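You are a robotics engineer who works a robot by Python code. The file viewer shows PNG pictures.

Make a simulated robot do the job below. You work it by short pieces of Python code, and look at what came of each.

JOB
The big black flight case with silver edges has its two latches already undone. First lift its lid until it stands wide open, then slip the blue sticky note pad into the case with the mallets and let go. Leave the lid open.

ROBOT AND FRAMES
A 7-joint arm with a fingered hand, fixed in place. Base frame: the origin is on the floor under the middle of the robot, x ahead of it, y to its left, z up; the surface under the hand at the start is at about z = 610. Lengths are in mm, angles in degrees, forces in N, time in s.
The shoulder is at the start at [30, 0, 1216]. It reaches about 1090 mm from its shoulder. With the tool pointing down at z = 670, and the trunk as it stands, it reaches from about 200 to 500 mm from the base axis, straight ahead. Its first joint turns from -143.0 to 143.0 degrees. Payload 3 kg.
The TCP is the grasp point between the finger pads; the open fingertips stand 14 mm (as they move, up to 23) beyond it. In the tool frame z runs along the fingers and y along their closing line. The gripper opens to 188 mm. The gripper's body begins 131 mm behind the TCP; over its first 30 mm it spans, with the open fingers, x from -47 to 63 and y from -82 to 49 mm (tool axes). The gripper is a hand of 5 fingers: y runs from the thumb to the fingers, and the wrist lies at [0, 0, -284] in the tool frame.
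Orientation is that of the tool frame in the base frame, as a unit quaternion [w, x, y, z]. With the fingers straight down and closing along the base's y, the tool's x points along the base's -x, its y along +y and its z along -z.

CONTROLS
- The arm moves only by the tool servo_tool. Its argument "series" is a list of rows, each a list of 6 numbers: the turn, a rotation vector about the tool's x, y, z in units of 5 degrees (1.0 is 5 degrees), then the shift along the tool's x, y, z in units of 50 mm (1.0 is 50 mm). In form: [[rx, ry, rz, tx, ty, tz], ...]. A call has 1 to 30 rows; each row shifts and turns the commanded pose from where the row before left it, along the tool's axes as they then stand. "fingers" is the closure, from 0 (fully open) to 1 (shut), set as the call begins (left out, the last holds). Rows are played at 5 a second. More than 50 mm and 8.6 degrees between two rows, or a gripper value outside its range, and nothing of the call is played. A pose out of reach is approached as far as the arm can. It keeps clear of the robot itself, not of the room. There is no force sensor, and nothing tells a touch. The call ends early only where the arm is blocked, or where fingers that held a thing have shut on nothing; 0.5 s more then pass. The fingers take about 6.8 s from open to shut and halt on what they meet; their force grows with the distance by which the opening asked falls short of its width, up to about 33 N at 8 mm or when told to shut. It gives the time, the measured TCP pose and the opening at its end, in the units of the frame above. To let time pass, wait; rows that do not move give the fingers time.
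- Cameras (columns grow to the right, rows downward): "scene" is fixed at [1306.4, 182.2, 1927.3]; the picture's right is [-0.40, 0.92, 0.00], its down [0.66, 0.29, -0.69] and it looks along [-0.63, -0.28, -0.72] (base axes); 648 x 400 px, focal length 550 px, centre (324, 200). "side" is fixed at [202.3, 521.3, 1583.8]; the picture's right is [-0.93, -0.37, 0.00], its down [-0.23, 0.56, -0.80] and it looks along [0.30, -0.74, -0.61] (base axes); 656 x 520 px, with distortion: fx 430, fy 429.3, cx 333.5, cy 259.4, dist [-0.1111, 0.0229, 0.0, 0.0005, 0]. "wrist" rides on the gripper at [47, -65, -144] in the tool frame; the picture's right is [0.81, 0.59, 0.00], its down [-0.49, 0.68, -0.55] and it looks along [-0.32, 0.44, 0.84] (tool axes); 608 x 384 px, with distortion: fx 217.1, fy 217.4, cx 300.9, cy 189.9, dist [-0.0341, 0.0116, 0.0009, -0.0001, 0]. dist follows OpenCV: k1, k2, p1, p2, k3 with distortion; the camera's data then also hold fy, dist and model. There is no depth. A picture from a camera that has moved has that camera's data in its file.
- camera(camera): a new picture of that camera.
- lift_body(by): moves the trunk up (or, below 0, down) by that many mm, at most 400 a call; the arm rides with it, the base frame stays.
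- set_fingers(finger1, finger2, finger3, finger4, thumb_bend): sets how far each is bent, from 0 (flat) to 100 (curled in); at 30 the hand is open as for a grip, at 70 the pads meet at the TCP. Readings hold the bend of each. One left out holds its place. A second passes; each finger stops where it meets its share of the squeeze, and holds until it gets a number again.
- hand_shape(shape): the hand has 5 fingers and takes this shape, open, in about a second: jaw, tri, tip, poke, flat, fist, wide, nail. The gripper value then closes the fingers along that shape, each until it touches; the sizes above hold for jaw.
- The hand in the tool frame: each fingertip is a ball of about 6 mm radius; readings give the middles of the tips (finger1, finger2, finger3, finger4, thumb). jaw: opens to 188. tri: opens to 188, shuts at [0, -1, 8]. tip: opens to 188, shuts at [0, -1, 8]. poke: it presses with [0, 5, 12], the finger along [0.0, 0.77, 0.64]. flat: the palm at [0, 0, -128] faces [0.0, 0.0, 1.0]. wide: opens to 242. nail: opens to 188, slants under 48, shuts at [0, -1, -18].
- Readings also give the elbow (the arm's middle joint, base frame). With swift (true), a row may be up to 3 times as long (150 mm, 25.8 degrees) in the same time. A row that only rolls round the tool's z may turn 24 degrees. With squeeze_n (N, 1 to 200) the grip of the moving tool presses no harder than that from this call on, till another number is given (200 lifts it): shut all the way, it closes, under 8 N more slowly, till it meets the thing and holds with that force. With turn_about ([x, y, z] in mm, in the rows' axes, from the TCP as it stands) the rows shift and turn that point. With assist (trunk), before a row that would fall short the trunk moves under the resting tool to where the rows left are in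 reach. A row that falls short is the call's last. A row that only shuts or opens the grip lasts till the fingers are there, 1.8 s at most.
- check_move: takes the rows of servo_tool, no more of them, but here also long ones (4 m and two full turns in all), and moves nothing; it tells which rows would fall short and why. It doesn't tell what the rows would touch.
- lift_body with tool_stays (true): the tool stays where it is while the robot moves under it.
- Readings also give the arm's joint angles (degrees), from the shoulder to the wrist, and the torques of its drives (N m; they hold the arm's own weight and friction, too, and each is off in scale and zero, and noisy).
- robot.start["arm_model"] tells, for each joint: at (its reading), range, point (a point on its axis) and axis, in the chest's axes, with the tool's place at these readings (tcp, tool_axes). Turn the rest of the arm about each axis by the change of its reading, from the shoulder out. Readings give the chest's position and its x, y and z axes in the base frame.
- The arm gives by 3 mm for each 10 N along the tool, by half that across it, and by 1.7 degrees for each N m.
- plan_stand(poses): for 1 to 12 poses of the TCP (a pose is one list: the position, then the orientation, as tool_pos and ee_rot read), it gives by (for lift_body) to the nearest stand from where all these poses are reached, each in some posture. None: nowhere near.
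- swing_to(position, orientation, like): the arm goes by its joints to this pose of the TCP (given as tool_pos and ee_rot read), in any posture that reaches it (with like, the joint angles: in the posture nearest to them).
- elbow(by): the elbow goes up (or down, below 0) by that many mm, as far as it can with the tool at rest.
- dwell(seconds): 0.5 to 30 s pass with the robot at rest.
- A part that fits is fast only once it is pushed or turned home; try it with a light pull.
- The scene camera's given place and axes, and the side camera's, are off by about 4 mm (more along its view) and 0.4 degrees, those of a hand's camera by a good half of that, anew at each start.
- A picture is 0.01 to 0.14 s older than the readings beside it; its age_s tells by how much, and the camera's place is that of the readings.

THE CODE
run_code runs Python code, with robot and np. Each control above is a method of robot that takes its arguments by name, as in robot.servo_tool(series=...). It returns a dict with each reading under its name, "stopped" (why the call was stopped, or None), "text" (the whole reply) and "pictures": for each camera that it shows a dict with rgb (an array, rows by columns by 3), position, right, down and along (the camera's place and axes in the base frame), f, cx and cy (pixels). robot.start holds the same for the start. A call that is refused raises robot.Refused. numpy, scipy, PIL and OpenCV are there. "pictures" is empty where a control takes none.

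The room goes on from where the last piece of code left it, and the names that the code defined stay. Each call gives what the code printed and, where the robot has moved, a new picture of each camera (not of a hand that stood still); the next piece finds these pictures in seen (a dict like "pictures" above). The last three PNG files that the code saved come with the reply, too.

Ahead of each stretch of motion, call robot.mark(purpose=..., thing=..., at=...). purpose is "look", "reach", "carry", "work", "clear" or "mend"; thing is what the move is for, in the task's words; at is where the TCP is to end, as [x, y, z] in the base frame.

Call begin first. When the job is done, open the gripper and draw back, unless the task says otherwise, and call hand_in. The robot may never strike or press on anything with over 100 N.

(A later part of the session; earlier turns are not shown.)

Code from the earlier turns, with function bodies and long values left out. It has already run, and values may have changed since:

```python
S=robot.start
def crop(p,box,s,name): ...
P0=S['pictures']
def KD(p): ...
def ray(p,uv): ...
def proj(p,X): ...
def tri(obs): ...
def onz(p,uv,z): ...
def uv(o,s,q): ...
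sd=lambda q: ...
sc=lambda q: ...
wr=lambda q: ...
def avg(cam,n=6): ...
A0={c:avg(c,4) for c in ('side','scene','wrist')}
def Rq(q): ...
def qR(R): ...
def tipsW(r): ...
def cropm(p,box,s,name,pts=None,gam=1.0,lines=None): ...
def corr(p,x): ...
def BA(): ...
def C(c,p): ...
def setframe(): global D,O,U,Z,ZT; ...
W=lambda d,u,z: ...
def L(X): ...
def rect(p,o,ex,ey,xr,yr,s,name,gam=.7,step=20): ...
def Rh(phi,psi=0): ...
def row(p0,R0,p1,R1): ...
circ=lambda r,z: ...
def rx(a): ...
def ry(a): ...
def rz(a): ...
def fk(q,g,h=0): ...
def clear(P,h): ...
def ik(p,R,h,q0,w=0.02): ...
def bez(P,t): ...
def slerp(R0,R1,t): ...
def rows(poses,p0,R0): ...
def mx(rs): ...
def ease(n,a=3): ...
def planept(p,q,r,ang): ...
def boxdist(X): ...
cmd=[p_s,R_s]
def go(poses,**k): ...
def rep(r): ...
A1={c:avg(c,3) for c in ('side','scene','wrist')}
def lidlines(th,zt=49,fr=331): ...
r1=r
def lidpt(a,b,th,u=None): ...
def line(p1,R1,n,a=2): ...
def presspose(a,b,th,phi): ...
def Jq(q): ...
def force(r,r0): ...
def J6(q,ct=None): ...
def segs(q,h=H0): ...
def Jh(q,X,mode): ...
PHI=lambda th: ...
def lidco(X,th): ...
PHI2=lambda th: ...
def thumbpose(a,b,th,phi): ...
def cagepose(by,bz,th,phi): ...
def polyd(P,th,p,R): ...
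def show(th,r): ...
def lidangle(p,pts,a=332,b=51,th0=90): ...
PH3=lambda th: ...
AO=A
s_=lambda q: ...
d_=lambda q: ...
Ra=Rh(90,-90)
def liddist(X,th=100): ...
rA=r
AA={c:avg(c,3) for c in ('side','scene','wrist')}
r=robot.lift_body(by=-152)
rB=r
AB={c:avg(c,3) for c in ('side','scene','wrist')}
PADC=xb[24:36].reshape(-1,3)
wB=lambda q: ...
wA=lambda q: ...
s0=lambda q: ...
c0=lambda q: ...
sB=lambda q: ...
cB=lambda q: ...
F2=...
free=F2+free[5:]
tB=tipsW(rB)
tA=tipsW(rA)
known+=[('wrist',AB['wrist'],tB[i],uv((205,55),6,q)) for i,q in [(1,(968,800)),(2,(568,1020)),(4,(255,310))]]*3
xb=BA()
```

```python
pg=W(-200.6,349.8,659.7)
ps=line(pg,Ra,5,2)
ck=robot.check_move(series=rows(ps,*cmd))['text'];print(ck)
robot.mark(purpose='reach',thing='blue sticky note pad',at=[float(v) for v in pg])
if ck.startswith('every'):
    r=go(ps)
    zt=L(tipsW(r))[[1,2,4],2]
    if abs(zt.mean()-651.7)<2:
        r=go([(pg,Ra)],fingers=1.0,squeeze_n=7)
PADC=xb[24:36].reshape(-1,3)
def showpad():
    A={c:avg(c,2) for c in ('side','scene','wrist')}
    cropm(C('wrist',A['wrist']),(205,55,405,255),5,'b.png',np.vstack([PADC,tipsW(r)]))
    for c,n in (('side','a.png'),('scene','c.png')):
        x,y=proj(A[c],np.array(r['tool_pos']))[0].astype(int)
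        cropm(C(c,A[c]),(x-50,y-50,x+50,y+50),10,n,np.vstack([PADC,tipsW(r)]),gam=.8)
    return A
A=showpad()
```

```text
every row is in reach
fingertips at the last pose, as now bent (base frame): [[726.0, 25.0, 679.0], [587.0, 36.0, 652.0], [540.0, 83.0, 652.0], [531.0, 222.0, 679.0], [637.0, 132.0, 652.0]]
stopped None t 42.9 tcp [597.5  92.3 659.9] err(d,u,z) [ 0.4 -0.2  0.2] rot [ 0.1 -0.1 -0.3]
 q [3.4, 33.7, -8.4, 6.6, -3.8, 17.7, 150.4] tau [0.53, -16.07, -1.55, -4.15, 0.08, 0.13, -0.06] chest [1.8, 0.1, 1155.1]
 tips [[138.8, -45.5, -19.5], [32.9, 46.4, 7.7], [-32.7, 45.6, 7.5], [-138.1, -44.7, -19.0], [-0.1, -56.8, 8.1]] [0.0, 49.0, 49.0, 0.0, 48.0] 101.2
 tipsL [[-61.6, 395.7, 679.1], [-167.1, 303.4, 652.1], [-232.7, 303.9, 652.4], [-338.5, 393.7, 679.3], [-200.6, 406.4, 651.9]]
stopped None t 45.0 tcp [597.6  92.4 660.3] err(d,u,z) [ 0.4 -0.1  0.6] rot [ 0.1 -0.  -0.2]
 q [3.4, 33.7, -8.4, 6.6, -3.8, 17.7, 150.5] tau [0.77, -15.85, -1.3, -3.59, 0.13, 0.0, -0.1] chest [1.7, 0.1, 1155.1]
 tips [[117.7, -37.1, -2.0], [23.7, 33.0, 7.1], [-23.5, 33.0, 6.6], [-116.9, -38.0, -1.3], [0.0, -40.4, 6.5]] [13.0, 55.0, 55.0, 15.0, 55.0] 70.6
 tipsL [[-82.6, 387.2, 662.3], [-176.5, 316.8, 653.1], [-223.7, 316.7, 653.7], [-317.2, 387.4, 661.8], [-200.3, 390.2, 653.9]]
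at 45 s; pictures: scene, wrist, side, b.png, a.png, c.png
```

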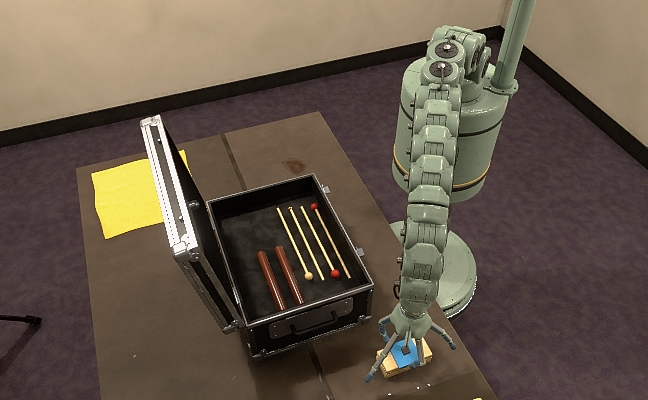

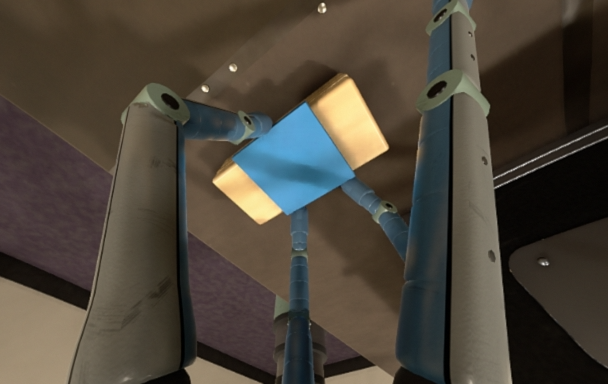

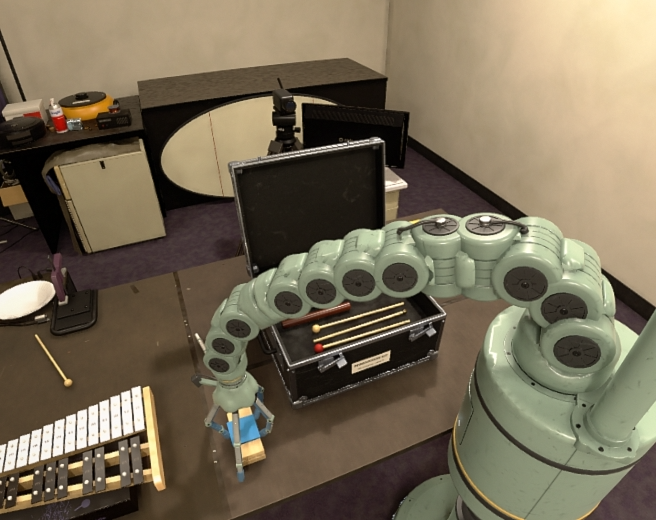

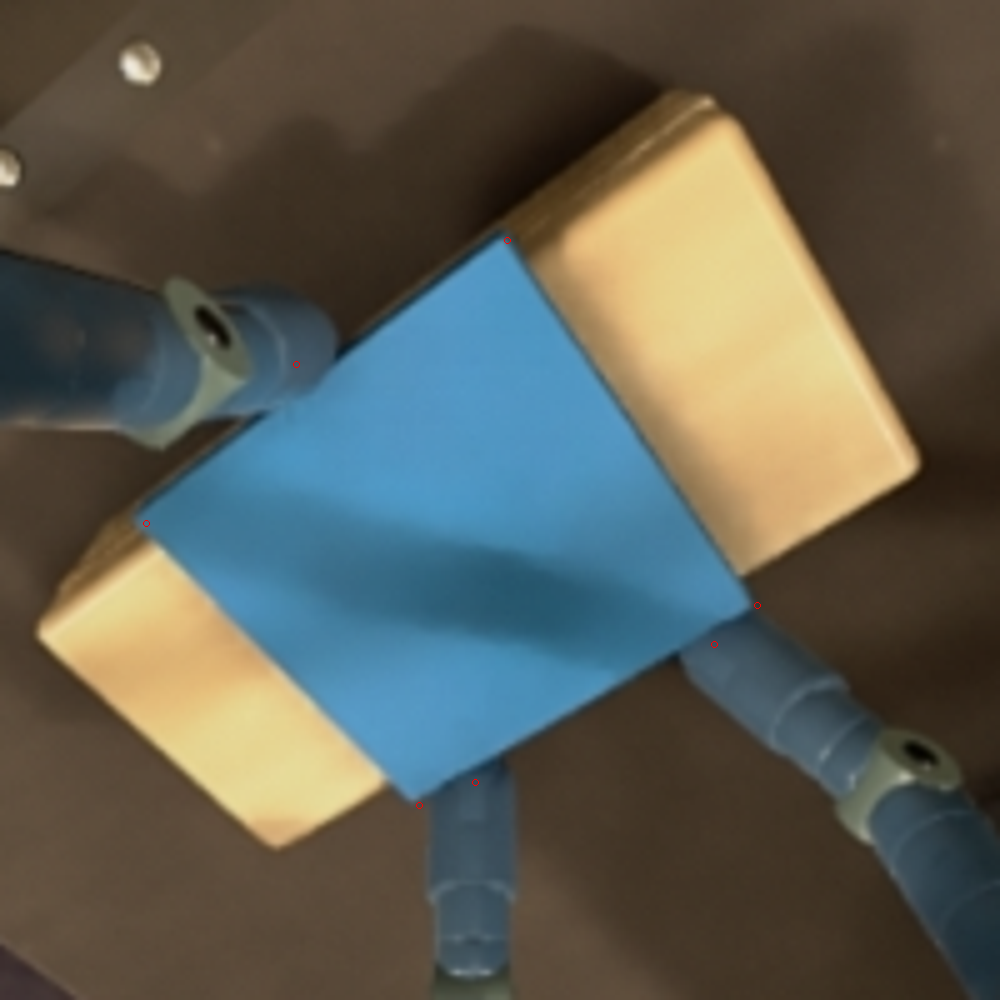

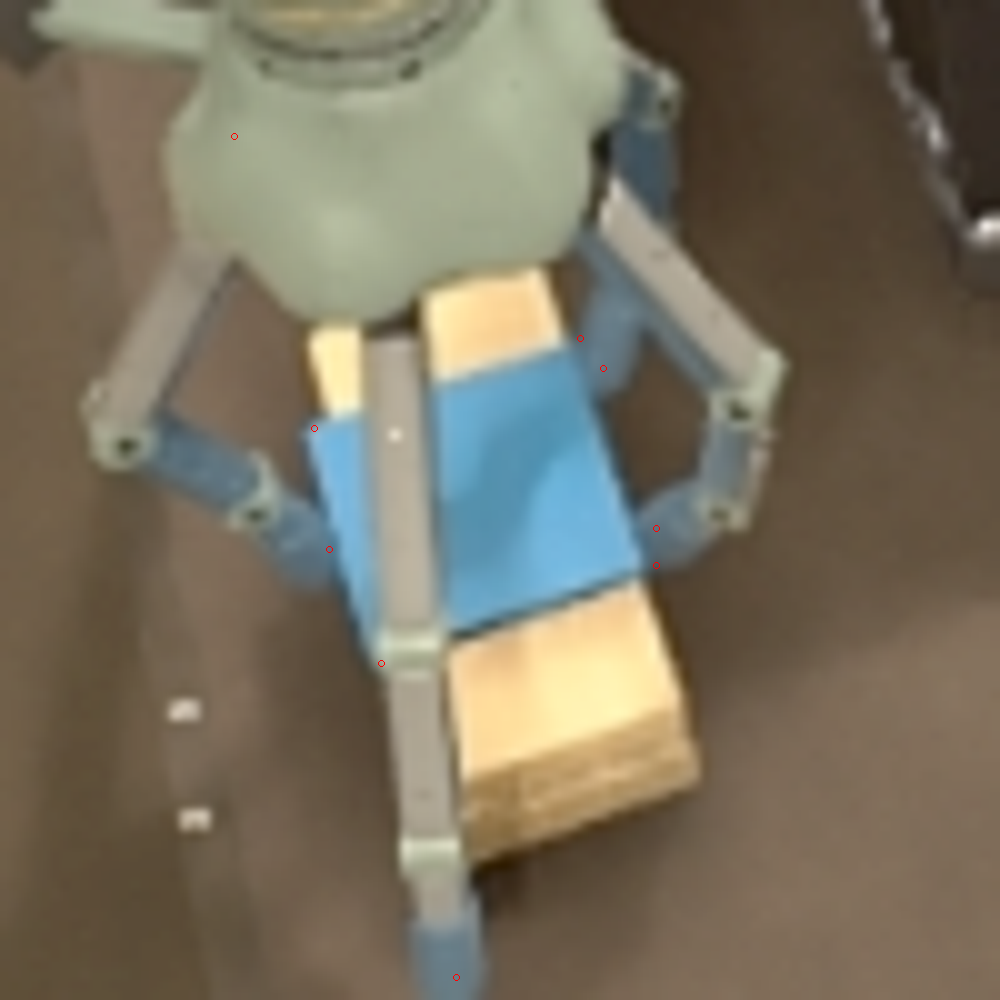

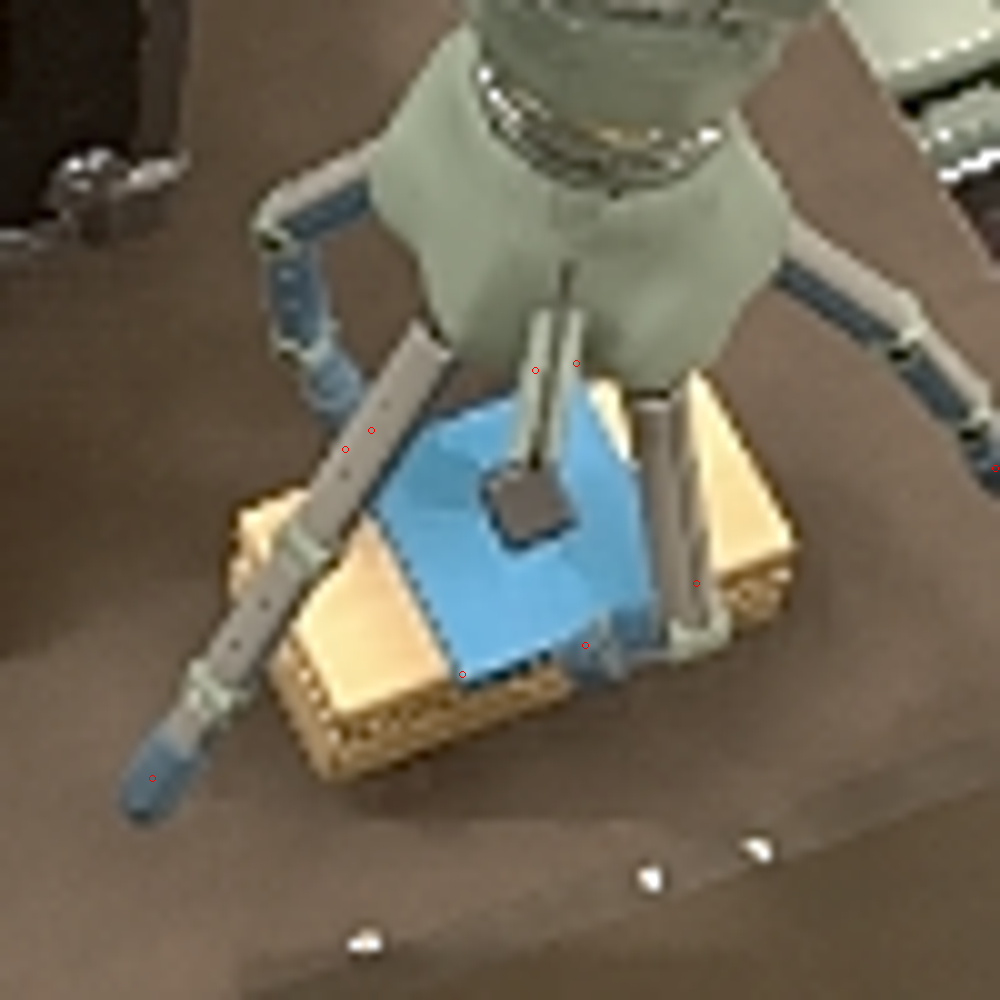

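```python
AG=A;rG=r
robot.mark(purpose='carry',thing='blue sticky note pad',at=[float(v) for v in W(55,-100,742)])
r=go([(pg+h*Z,Ra) for h in (3,10,20,32,42)])
A=showpad()
```

```text
stopped None t 46.4 tcp [595.4  93.7 701.9] err(d,u,z) [-2.1 -0.7  0.2] rot [ 0.3  0.  -0.2]
 q [3.6, 30.7, -9.1, 9.1, -0.7, 17.1, 149.9] tau [0.66, -16.02, -0.37, -2.27, 0.06, -0.3, -0.14] chest [1.6, 0.1, 1155.1]
 tips [[111.5, -36.8, 2.0], [23.7, 33.0, 7.1], [-23.5, 33.0, 6.6], [-102.8, -33.6, 5.0], [0.0, -40.4, 6.5]] [17.0, 55.0, 55.0, 25.0, 55.0] 70.6
 tipsL [[-91.3, 386.2, 700.1], [-178.9, 316.2, 694.7], [-226.1, 316.1, 695.1], [-305.6, 382.4, 697.0], [-202.8, 389.5, 695.6]]
at 46 s; pictures: scene, wrist, side, b.png, a.png, c.png
```

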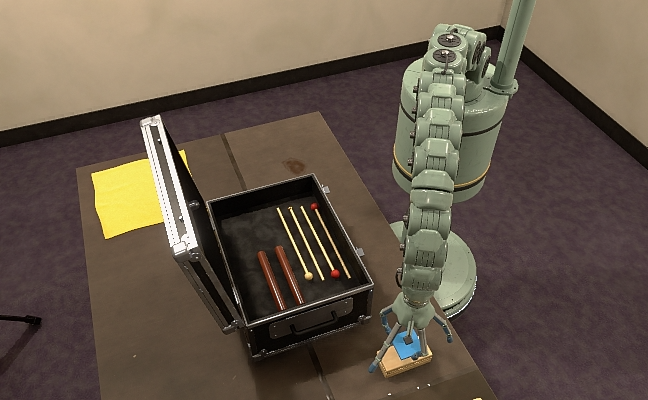

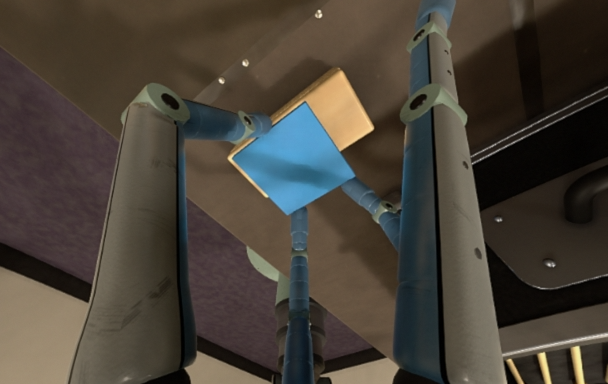

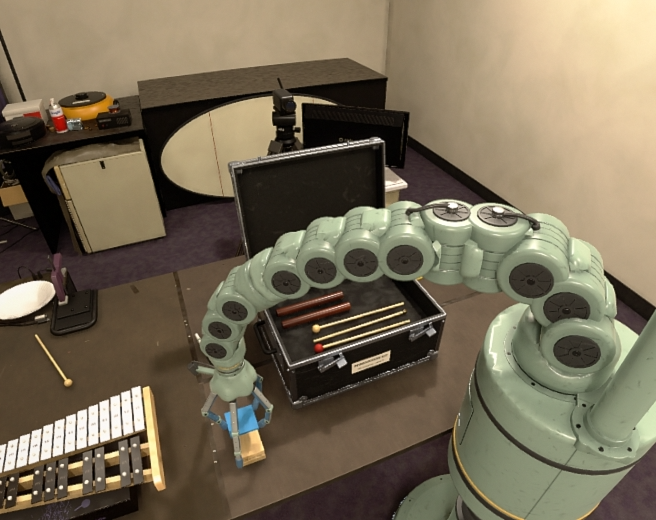

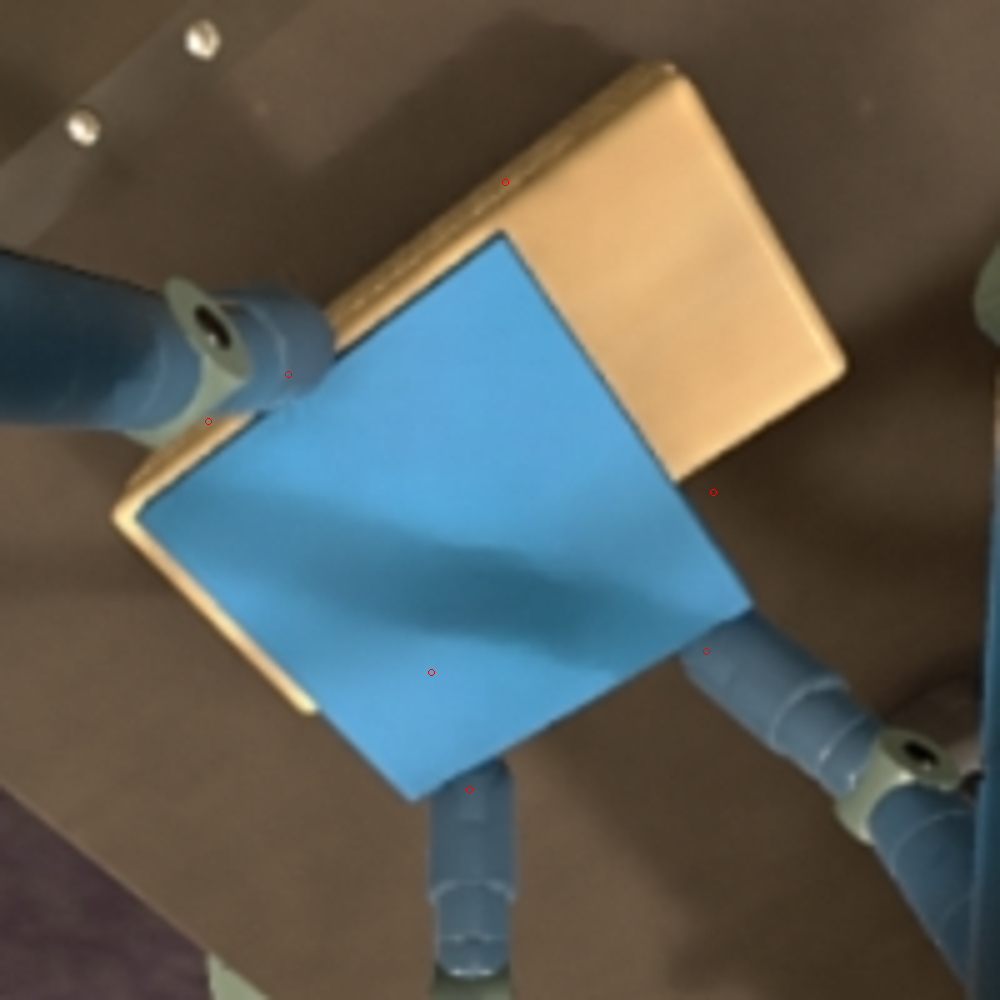

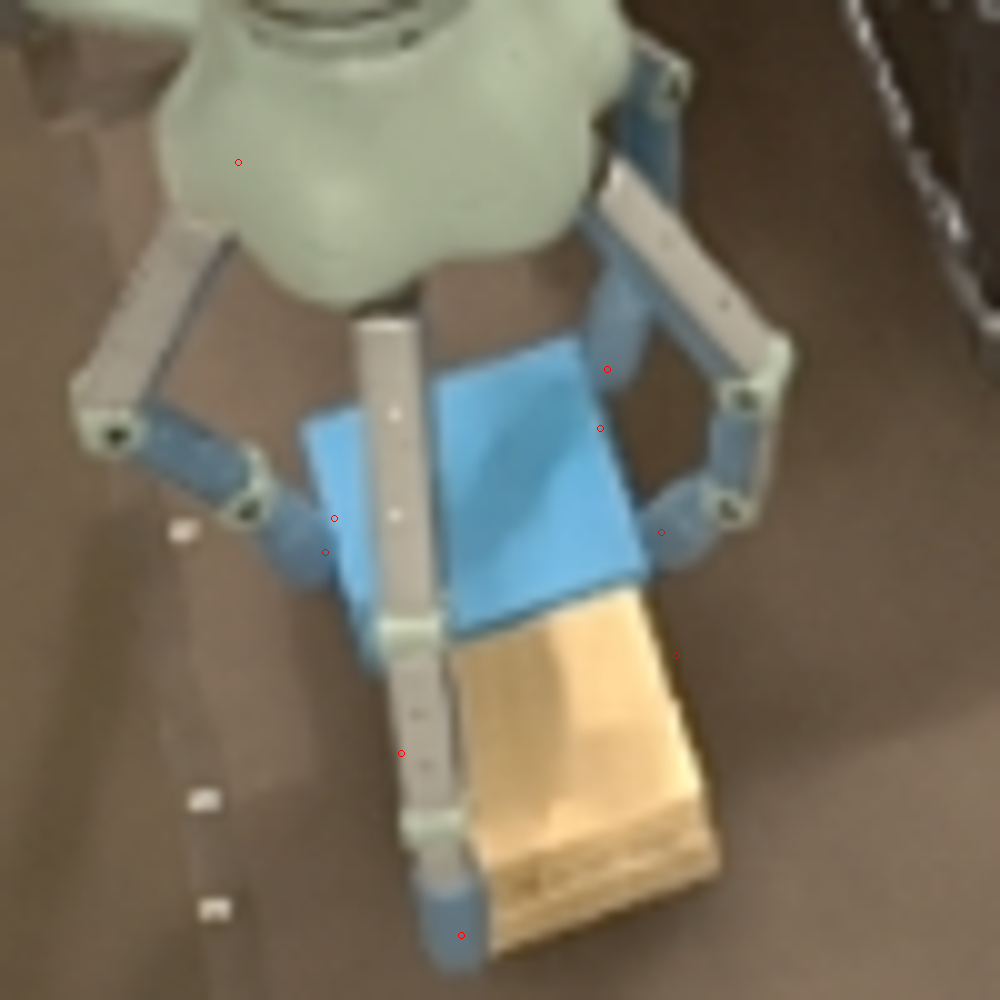

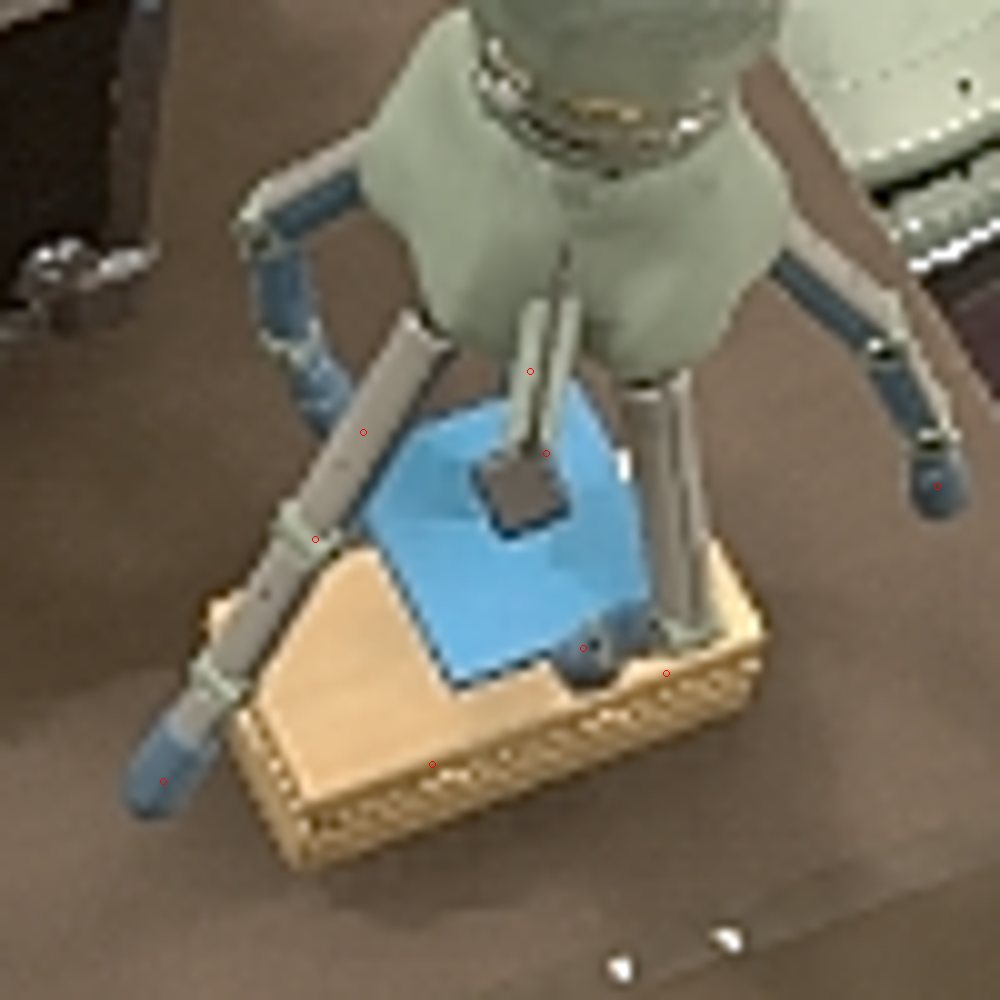

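```python
FZ=727.
caps=[((64,-19,FZ+12),(64,185,FZ+12),12.5),((14,-19,FZ+12),(14,185,FZ+12),12.5),((-31.5,-168,FZ+4),(-32,102,FZ+12),4),((-65,-154,FZ+6),(-65,125,FZ+4),4),((-100,-148,FZ+4),(-100,121,FZ+14),4),((-134,-135,FZ+13),(-134,145,FZ+4),4),((-32,102,FZ+12),(-32,102.1,FZ+12),13),((-100,121,FZ+14),(-100,121.1,FZ+14),14),((-134,-135,FZ+13),(-134,-135.1,FZ+13),14),((-65,-154,FZ+6),(-65,-154.1,FZ+6),7)]
def obst(X):
    ds=[]
    for a,b,rad in caps:
        a=np.array(a,float);b=np.array(b,float);t=np.clip((X-a)@(b-a)/((b-a)@(b-a)),0,1)
        ds.append(np.linalg.norm(X-a-t[:,None]*(b-a),axis=1)-rad)
    for e,top in ((153-X[:,0],802),(153+X[:,0],790),(205-np.abs(X[:,1]),790)):
        dz=X[:,2]-top;ds.append(np.where(dz>0,np.hypot(np.maximum(e,0),dz),e))
    return np.min(ds,0)
def fing(az,pts):
    P=np.array(pts,float);Q=np.concatenate([np.linspace(P[i],P[i+1],6) for i in range(len(P)-1)]);a=np.radians(az)
    return np.c_[Q[:,0]*np.cos(a),Q[:,0]*np.sin(a),Q[:,1]]
HP=np.vstack([fing(a,[(40,8),(70,8),(100,8),(117,2),(124,-2),(146,-19)]) for a in(-18,198)]+[fing(a,[(40,8),(54,8),(72,-21),(81,-70)]) for a in(54,126,-90)])
PP=np.array([[x,y-4,8] for x in(-27,0,27) for y in(-27,0,27)],float)
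HP=np.vstack([HP,PP]);Bm=np.array([D,U,Z])
for psi in range(-120,91,10):
    Rl=Bm@Rh(90,psi);Q=HP@Rl.T
    best=max((obst(Q+[d,u,FZ+15]).min()-7,d,u) for d in range(0,125,4) for u in range(-160,40,4))
    print(psi,np.round(best,1))
```

```text
-120 [ -9.5   0.  -64. ]
-110 [  -9.3    8.  -132. ]
-100 [  -8.5    0.  -132. ]
-90 [  -8.2    4.  -124. ]
-80 [  -8.7   24.  -120. ]
-70 [  -9.   32. -132.]
-60 [  -7.5   40.  -124. ]
-50 [  -4.3   72.  -124. ]
-40 [   0.2   64.  -120. ]
-30 [ -0.8  68.  -88. ]
-20 [ -3.1  40.  -84. ]
-10 [ -0.1  52.  -68. ]
0 [ -6.8  64.  -60. ]
10 [-9.3  8.  -4. ]
20 [ -9.8  12.  -24. ]
30 [ -8.5  20.  -28. ]
40 [ -6.8  68.  -68. ]
50 [ -7.4  76.  -64. ]
60 [ -8.1  40.  -40. ]
70 [ -9.  12. -64.]
80 [  -8.8   24.  -104. ]
90 [ -8.3   4.  -96. ]
at 46 s; pictures: none, as the robot has not moved
```

```python
p0=cmd[0];ph=W(62,-116,777)
tr=[(bez([p0,p0+200*Z,W(-100,190,900),ph+135*Z-10*D+10*U,ph],t),Rh(90,-90+50*t)) for t in ease(26,3)]
HB=np.vstack([HP,[[50*np.cos(a),50*np.sin(a),z] for a in np.linspace(0,6.28,12) for z in(-130,-200,-284,-340)],[[55,-78,-144]]])
def outer(X):
    l=L(X);e=np.maximum(np.abs(l[:,0])-159,np.abs(l[:,1])-211);return np.hypot(np.maximum(0,np.abs(e)-7),np.maximum(0,l[:,2]-790))
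print([(round(outer(p+HB@R.T).min()),round(liddist(p+HB@R.T).min())) for p,R in tr])
rs=rows(tr+[(ph-36*Z,tr[-1][1])],*cmd);print(mx(rs));ck=robot.check_move(series=rs)['text'];print(ck)
if ck.startswith('every') and min(outer(p+HB@R.T).min() for p,R in tr)>12:
    r=go(tr);A=showpad()
```

```text
[(67, 290), (68, 290), (67, 288), (60, 285), (55, 280), (50, 273), (47, 262), (53, 248), (63, 233), (72, 216), (78, 198), (83, 180), (85, 163), (87, 149), (86, 137), (86, 125), (88, 112), (89, 101), (90, 90), (91, 79), (79, 70), (63, 61), (48, 50), (31, 41), (18, 36), (12, 34)]
(np.float64(2.083333333333349), np.float64(36.0))
every row is in reach
fingertips at the last pose, as now bent (base frame): [[559.0, -376.0, 739.0], [477.0, -453.0, 734.0], [429.0, -457.0, 734.0], [345.0, -398.0, 736.0], [447.0, -382.0, 734.0]]
stopped None t 52.1 tcp [ 451.6 -420.5  776.8] err(d,u,z) [-1.3  0.6 -0.2] rot [-0.2 -0.4  0. ]
 q [32.9, 28.3, 8.5, 8.4, -2.1, 20.4, 36.3] tau [0.5, -16.4, -0.63, -3.66, 0.02, 0.18, -0.04] chest [1.7, 0.1, 1155.1]
 tips [[111.7, -36.3, 1.9], [23.7, 33.0, 7.1], [-23.5, 33.0, 6.6], [-102.8, -33.6, 5.0], [0.0, -40.4, 6.5]] [17.0, 55.0, 55.0, 25.0, 55.0] 70.3
 tipsL [[104.7, -6.5, 774.1], [101.2, -118.5, 769.7], [70.8, -154.6, 770.5], [-31.2, -172.5, 772.3], [29.7, -89.4, 770.1]]
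at 52 s; pictures: scene, wrist, side, b.png, a.png, c.png
```

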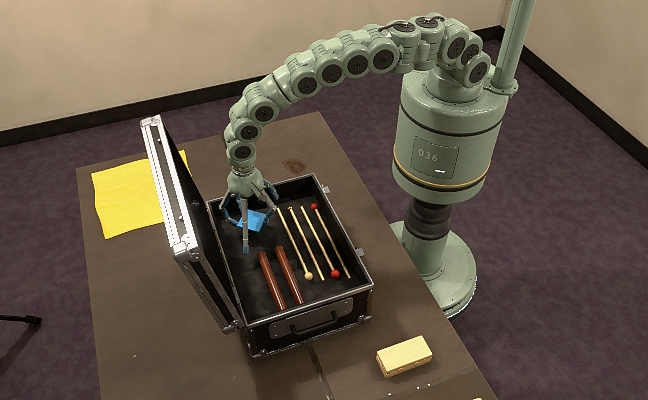

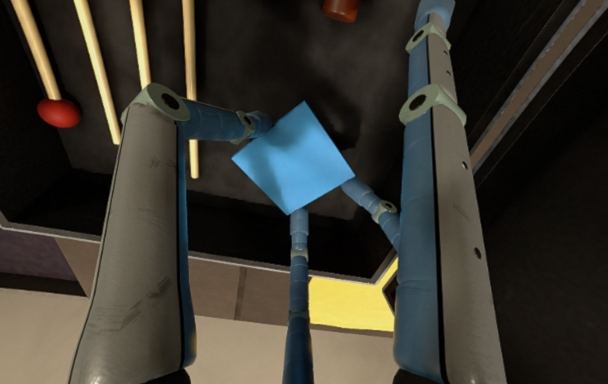

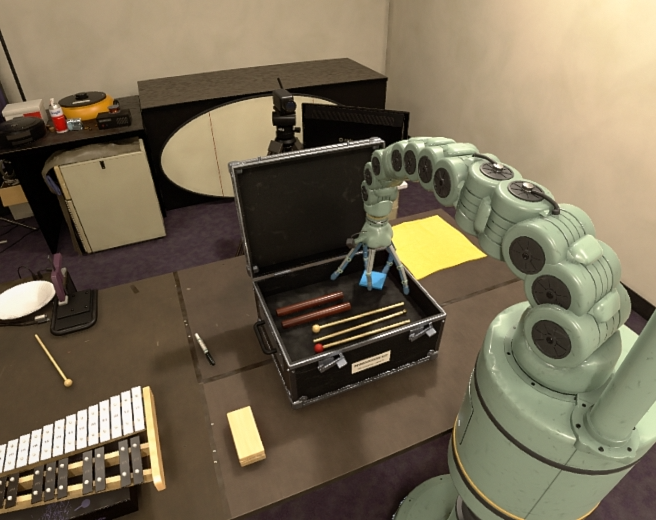

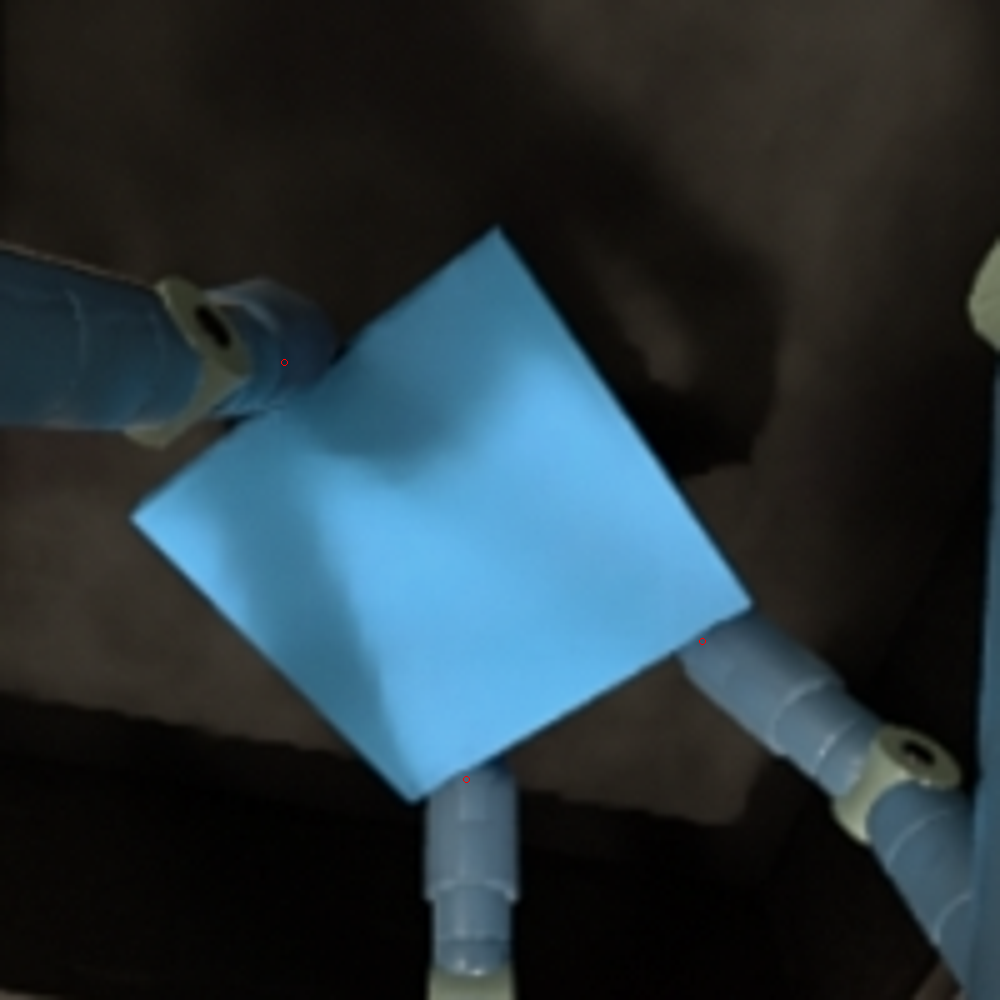

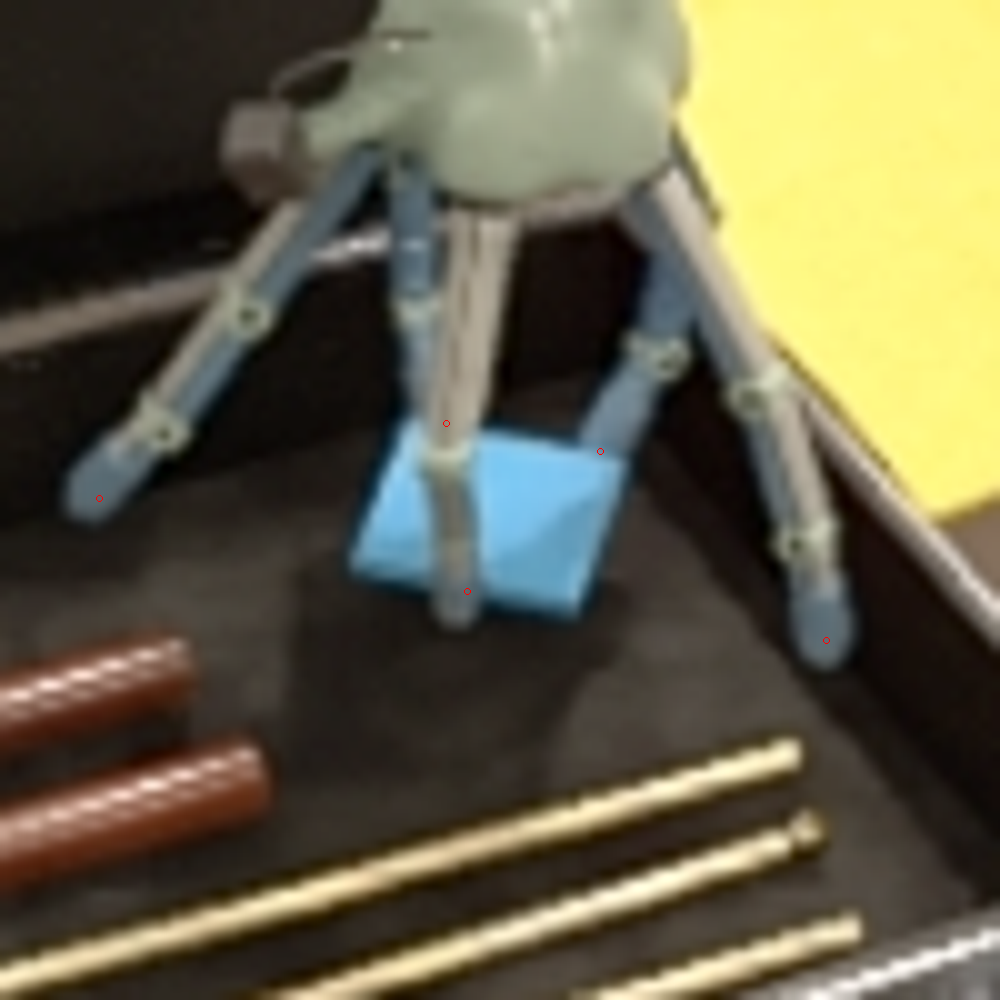

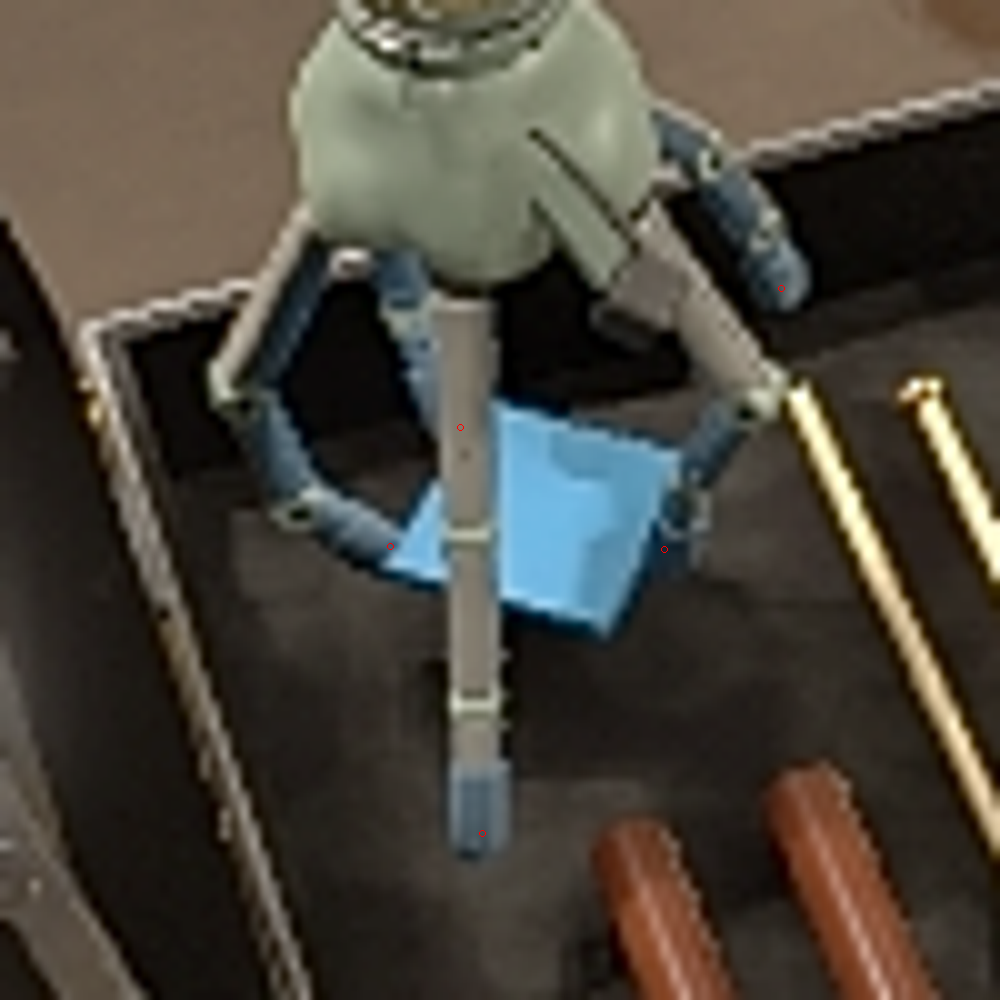

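```python
X,e=tri([(C('wrist',A['wrist']),np.array([195,176.])),(C('scene',AO['scene']),uv((100,60),4,(711,594))),(C('side',AO['side']),uv((200,70),4,(813,933)))]);print(L(X),e)
FZ=float(np.clip(X[2]-4,725,730))
pl=W(69,-97,FZ+14.5);Rl=Rh(90,-30)
HN=np.vstack([fing(-18,[(81,-70),(117,2)]),fing(198,[(81,-70),(108,5)]),fing(-18,[(117,2),(146,-19)]),fing(198,[(108,5),(124,-2),(146,-19)])]+[fing(a,[(40,8),(52,8),(70,-21),(81,-70)]) for a in(54,126,-90)]+[PP])
ps=line(pl,Rl,7,3)
cl=[round(obst(L(p+HN@R.T)).min()-6.5,1) for p,R in ps];print(cl)
ck=robot.check_move(series=rows(ps,*cmd))['text'];print(ck)
if ck.startswith('every') and cl[-1]>0:
    robot.mark(purpose='carry',thing='blue sticky note pad',at=[float(v) for v in pl])
    r=go(ps)
    if r['stopped'] is None and r['opening']>60:
        robot.mark(purpose='clear',thing='blue sticky note pad',at=[float(v) for v in W(-20,-60,1000)])
        r=go([(pl,Rl)],fingers=0.51)
    A=showpad()
```

```text
[ -31.8 -166.4  731.9] [array([ 0. , -0.6]), array([0., 0.]), array([ 0.2, -0.1])]
[np.float64(5.5), np.float64(4.7), np.float64(4.3), np.float64(4.0), np.float64(2.5), np.float64(0.2), np.float64(-0.8)]
every row is in reach
fingertips at the last pose, as now bent (base frame): [[568.0, -351.0, 741.0], [500.0, -440.0, 736.0], [454.0, -452.0, 736.0], [361.0, -408.0, 738.0], [458.0, -374.0, 736.0]]
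at 52 s; pictures: scene, wrist, side
```

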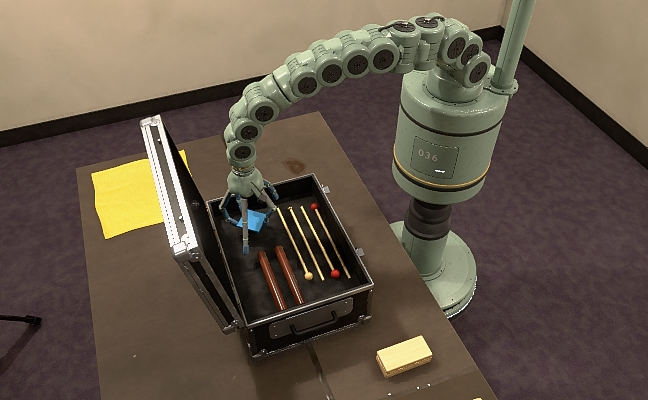

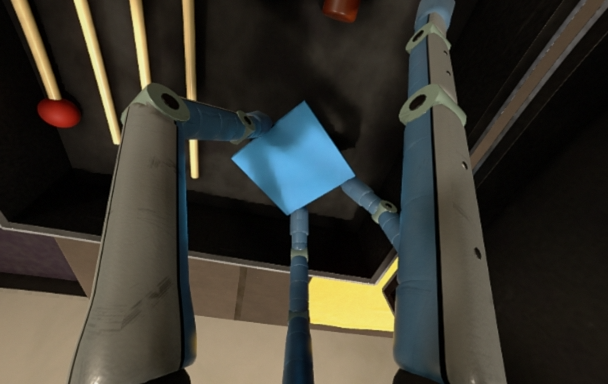

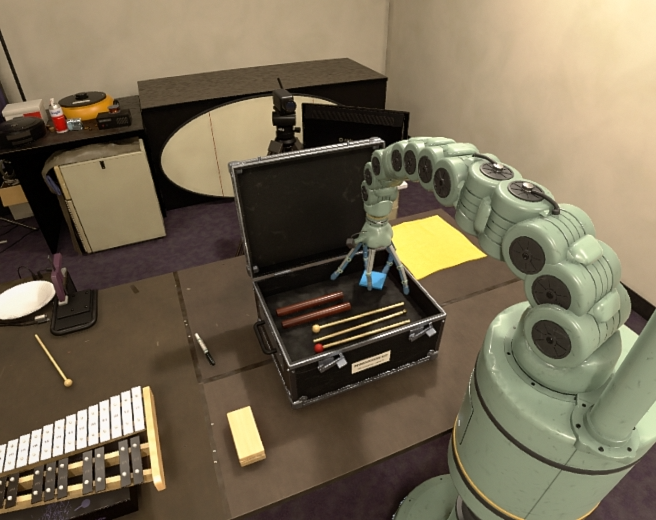

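```python
parts=[fing(-18,[(81,-70),(117,2),(146,-19)]),fing(198,[(81,-70),(108,5),(124,-2),(146,-19)])]+[fing(a,[(40,8),(51,8),(68,-21),(78,-70)]) for a in(54,126,-90)]+[PP]
HN=np.vstack(parts)
for psi in range(-50,-9,4):
    Rl_=Bm@Rh(90,psi);Q=HN@Rl_.T
    best=max((obst(Q+[d,u,FZ+14.5]).min()-6.5,d,u) for d in range(30,100,1) for u in range(-130,-60,2))
    print(psi,np.round(best,1),[round(float(obst(P@Rl_.T+[best[1],best[2],FZ+14.5]).min())-6.5,1) for P in parts])
rect(C('wrist',A['wrist']),W(0,0,789),U,D,(60,-240),(200,-60),4,'a.png')
```

```text
-50 [   3.5   56.  -120. ] [13.1, 3.5, 16.8, 5.0, 35.7, 36.5]
-46 [   6.3   50.  -118. ] [21.8, 6.3, 21.7, 7.5, 32.6, 30.2]
-42 [   8.6   44.  -116. ] [8.6, 8.7, 26.6, 10.4, 24.5, 24.0]
-38 [   3.1   46.  -104. ] [3.1, 3.1, 24.4, 23.5, 23.8, 26.1]
-34 [   3.5   67.  -104. ] [16.3, 3.5, 3.6, 25.1, 33.3, 27.1]
-30 [  4.9  66.  -94. ] [7.4, 4.9, 4.9, 36.9, 27.2, 19.1]
-26 [  2.3  69.  -76. ] [2.3, 9.1, 2.7, 41.8, 13.6, 3.6]
-22 [ -0.3  30.  -86. ] [5.2, -0.3, 38.0, 49.5, 2.3, 11.8]
-18 [  1.5  43.  -78. ] [2.0, 1.5, 30.8, 58.5, 12.5, 6.4]
-14 [  2.8  50.  -70. ] [3.2, 4.7, 24.0, 47.4, 17.7, 2.8]
-10 [  2.8  55.  -66. ] [5.6, 3.6, 21.2, 38.5, 20.4, 2.8]
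at 52 s; pictures: a.png
```

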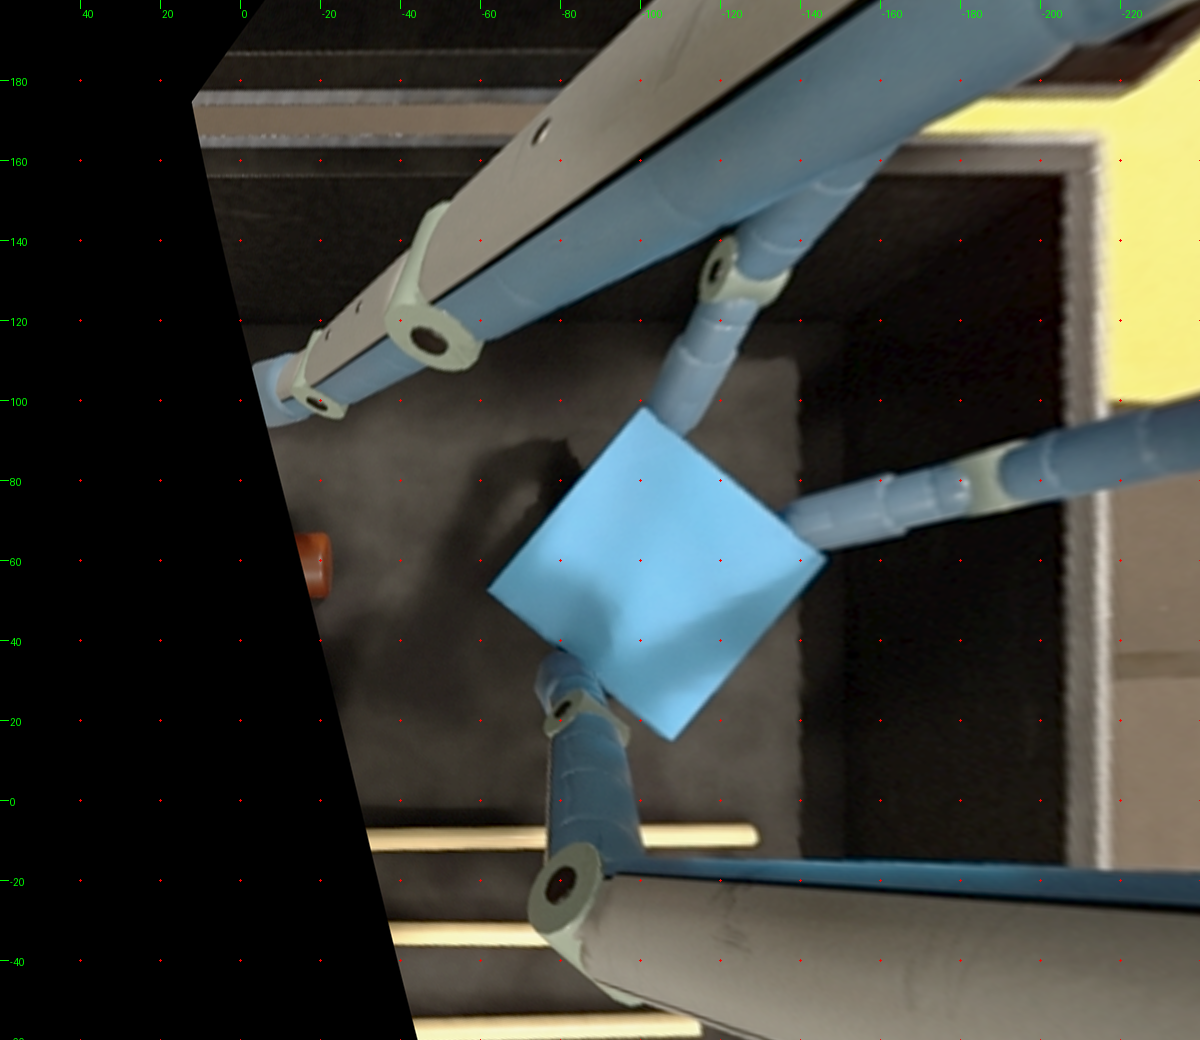

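```python
pl=W(44.5,-116,FZ+14.5);Rl=Rh(90,-42)
p0,R0=cmd
ps=[(bez([p0,pl+18*Z,pl],t),slerp(R0,Rl,t)) for t in ease(6,2)]
print([round(obst(L(p+HN@R.T)).min()-6.5,1) for p,R in ps])
robot.mark(purpose='carry',thing='blue sticky note pad',at=[float(v) for v in pl])
r=go(ps)
if r['stopped'] is None and r['opening']>60:
    robot.mark(purpose='clear',thing='blue sticky note pad',at=[float(v) for v in pl])
    r=go([(pl,Rl)],fingers=0.52)
A=showpad()
```

```text
[np.float64(5.9), np.float64(6.4), np.float64(7.3), np.float64(8.2), np.float64(9.1), np.float64(8.3)]
stopped None t 54.7 tcp [ 437.9 -410.3  742.1] err(d,u,z) [-0.7 -1.9 -0.3] rot [ 0.1 -0.1 -0.2]
 q [32.4, 28.8, 9.2, 9.7, -1.3, 18.2, 37.1] tau [1.03, -15.13, -0.38, -2.55, 0.11, 0.13, -0.06] chest [1.7, 0.1, 1155.1]
 tips [[111.7, -36.3, 1.9], [23.7, 33.0, 7.1], [-23.5, 33.0, 6.6], [-102.8, -33.6, 5.0], [0.0, -40.4, 6.5]] [17.0, 55.0, 55.0, 25.0, 55.0] 70.4
 tipsL [[91.2, -10.5, 740.1], [84.1, -122.2, 734.9], [52.7, -157.4, 735.5], [-49.8, -172.1, 737.4], [13.7, -90.9, 735.7]]
stopped None t 56.2 tcp [ 438.1 -410.4  742.1] err(d,u,z) [-0.5 -1.8 -0.3] rot [ 0.2 -0.1 -0.2]
 q [32.4, 28.9, 9.2, 9.7, -1.3, 18.3, 37.0] tau [0.88, -15.47, -1.0, -3.12, 0.13, 0.07, -0.11] chest [1.7, 0.1, 1155.1]
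 tips [[134.1, -44.2, -15.2], [29.6, 41.6, 7.2], [-29.6, 42.5, 7.7], [-135.9, -44.3, -15.7], [0.2, -50.6, 8.5]] [0.0, 51.0, 51.0, 0.0, 51.0] 89.8
 tipsL [[100.6, 11.6, 757.2], [94.7, -123.5, 734.7], [55.9, -168.2, 734.3], [-79.6, -189.5, 758.2], [6.4, -83.9, 733.8]]
at 56 s; pictures: scene, wrist, side, b.png, a.png, c.png
```

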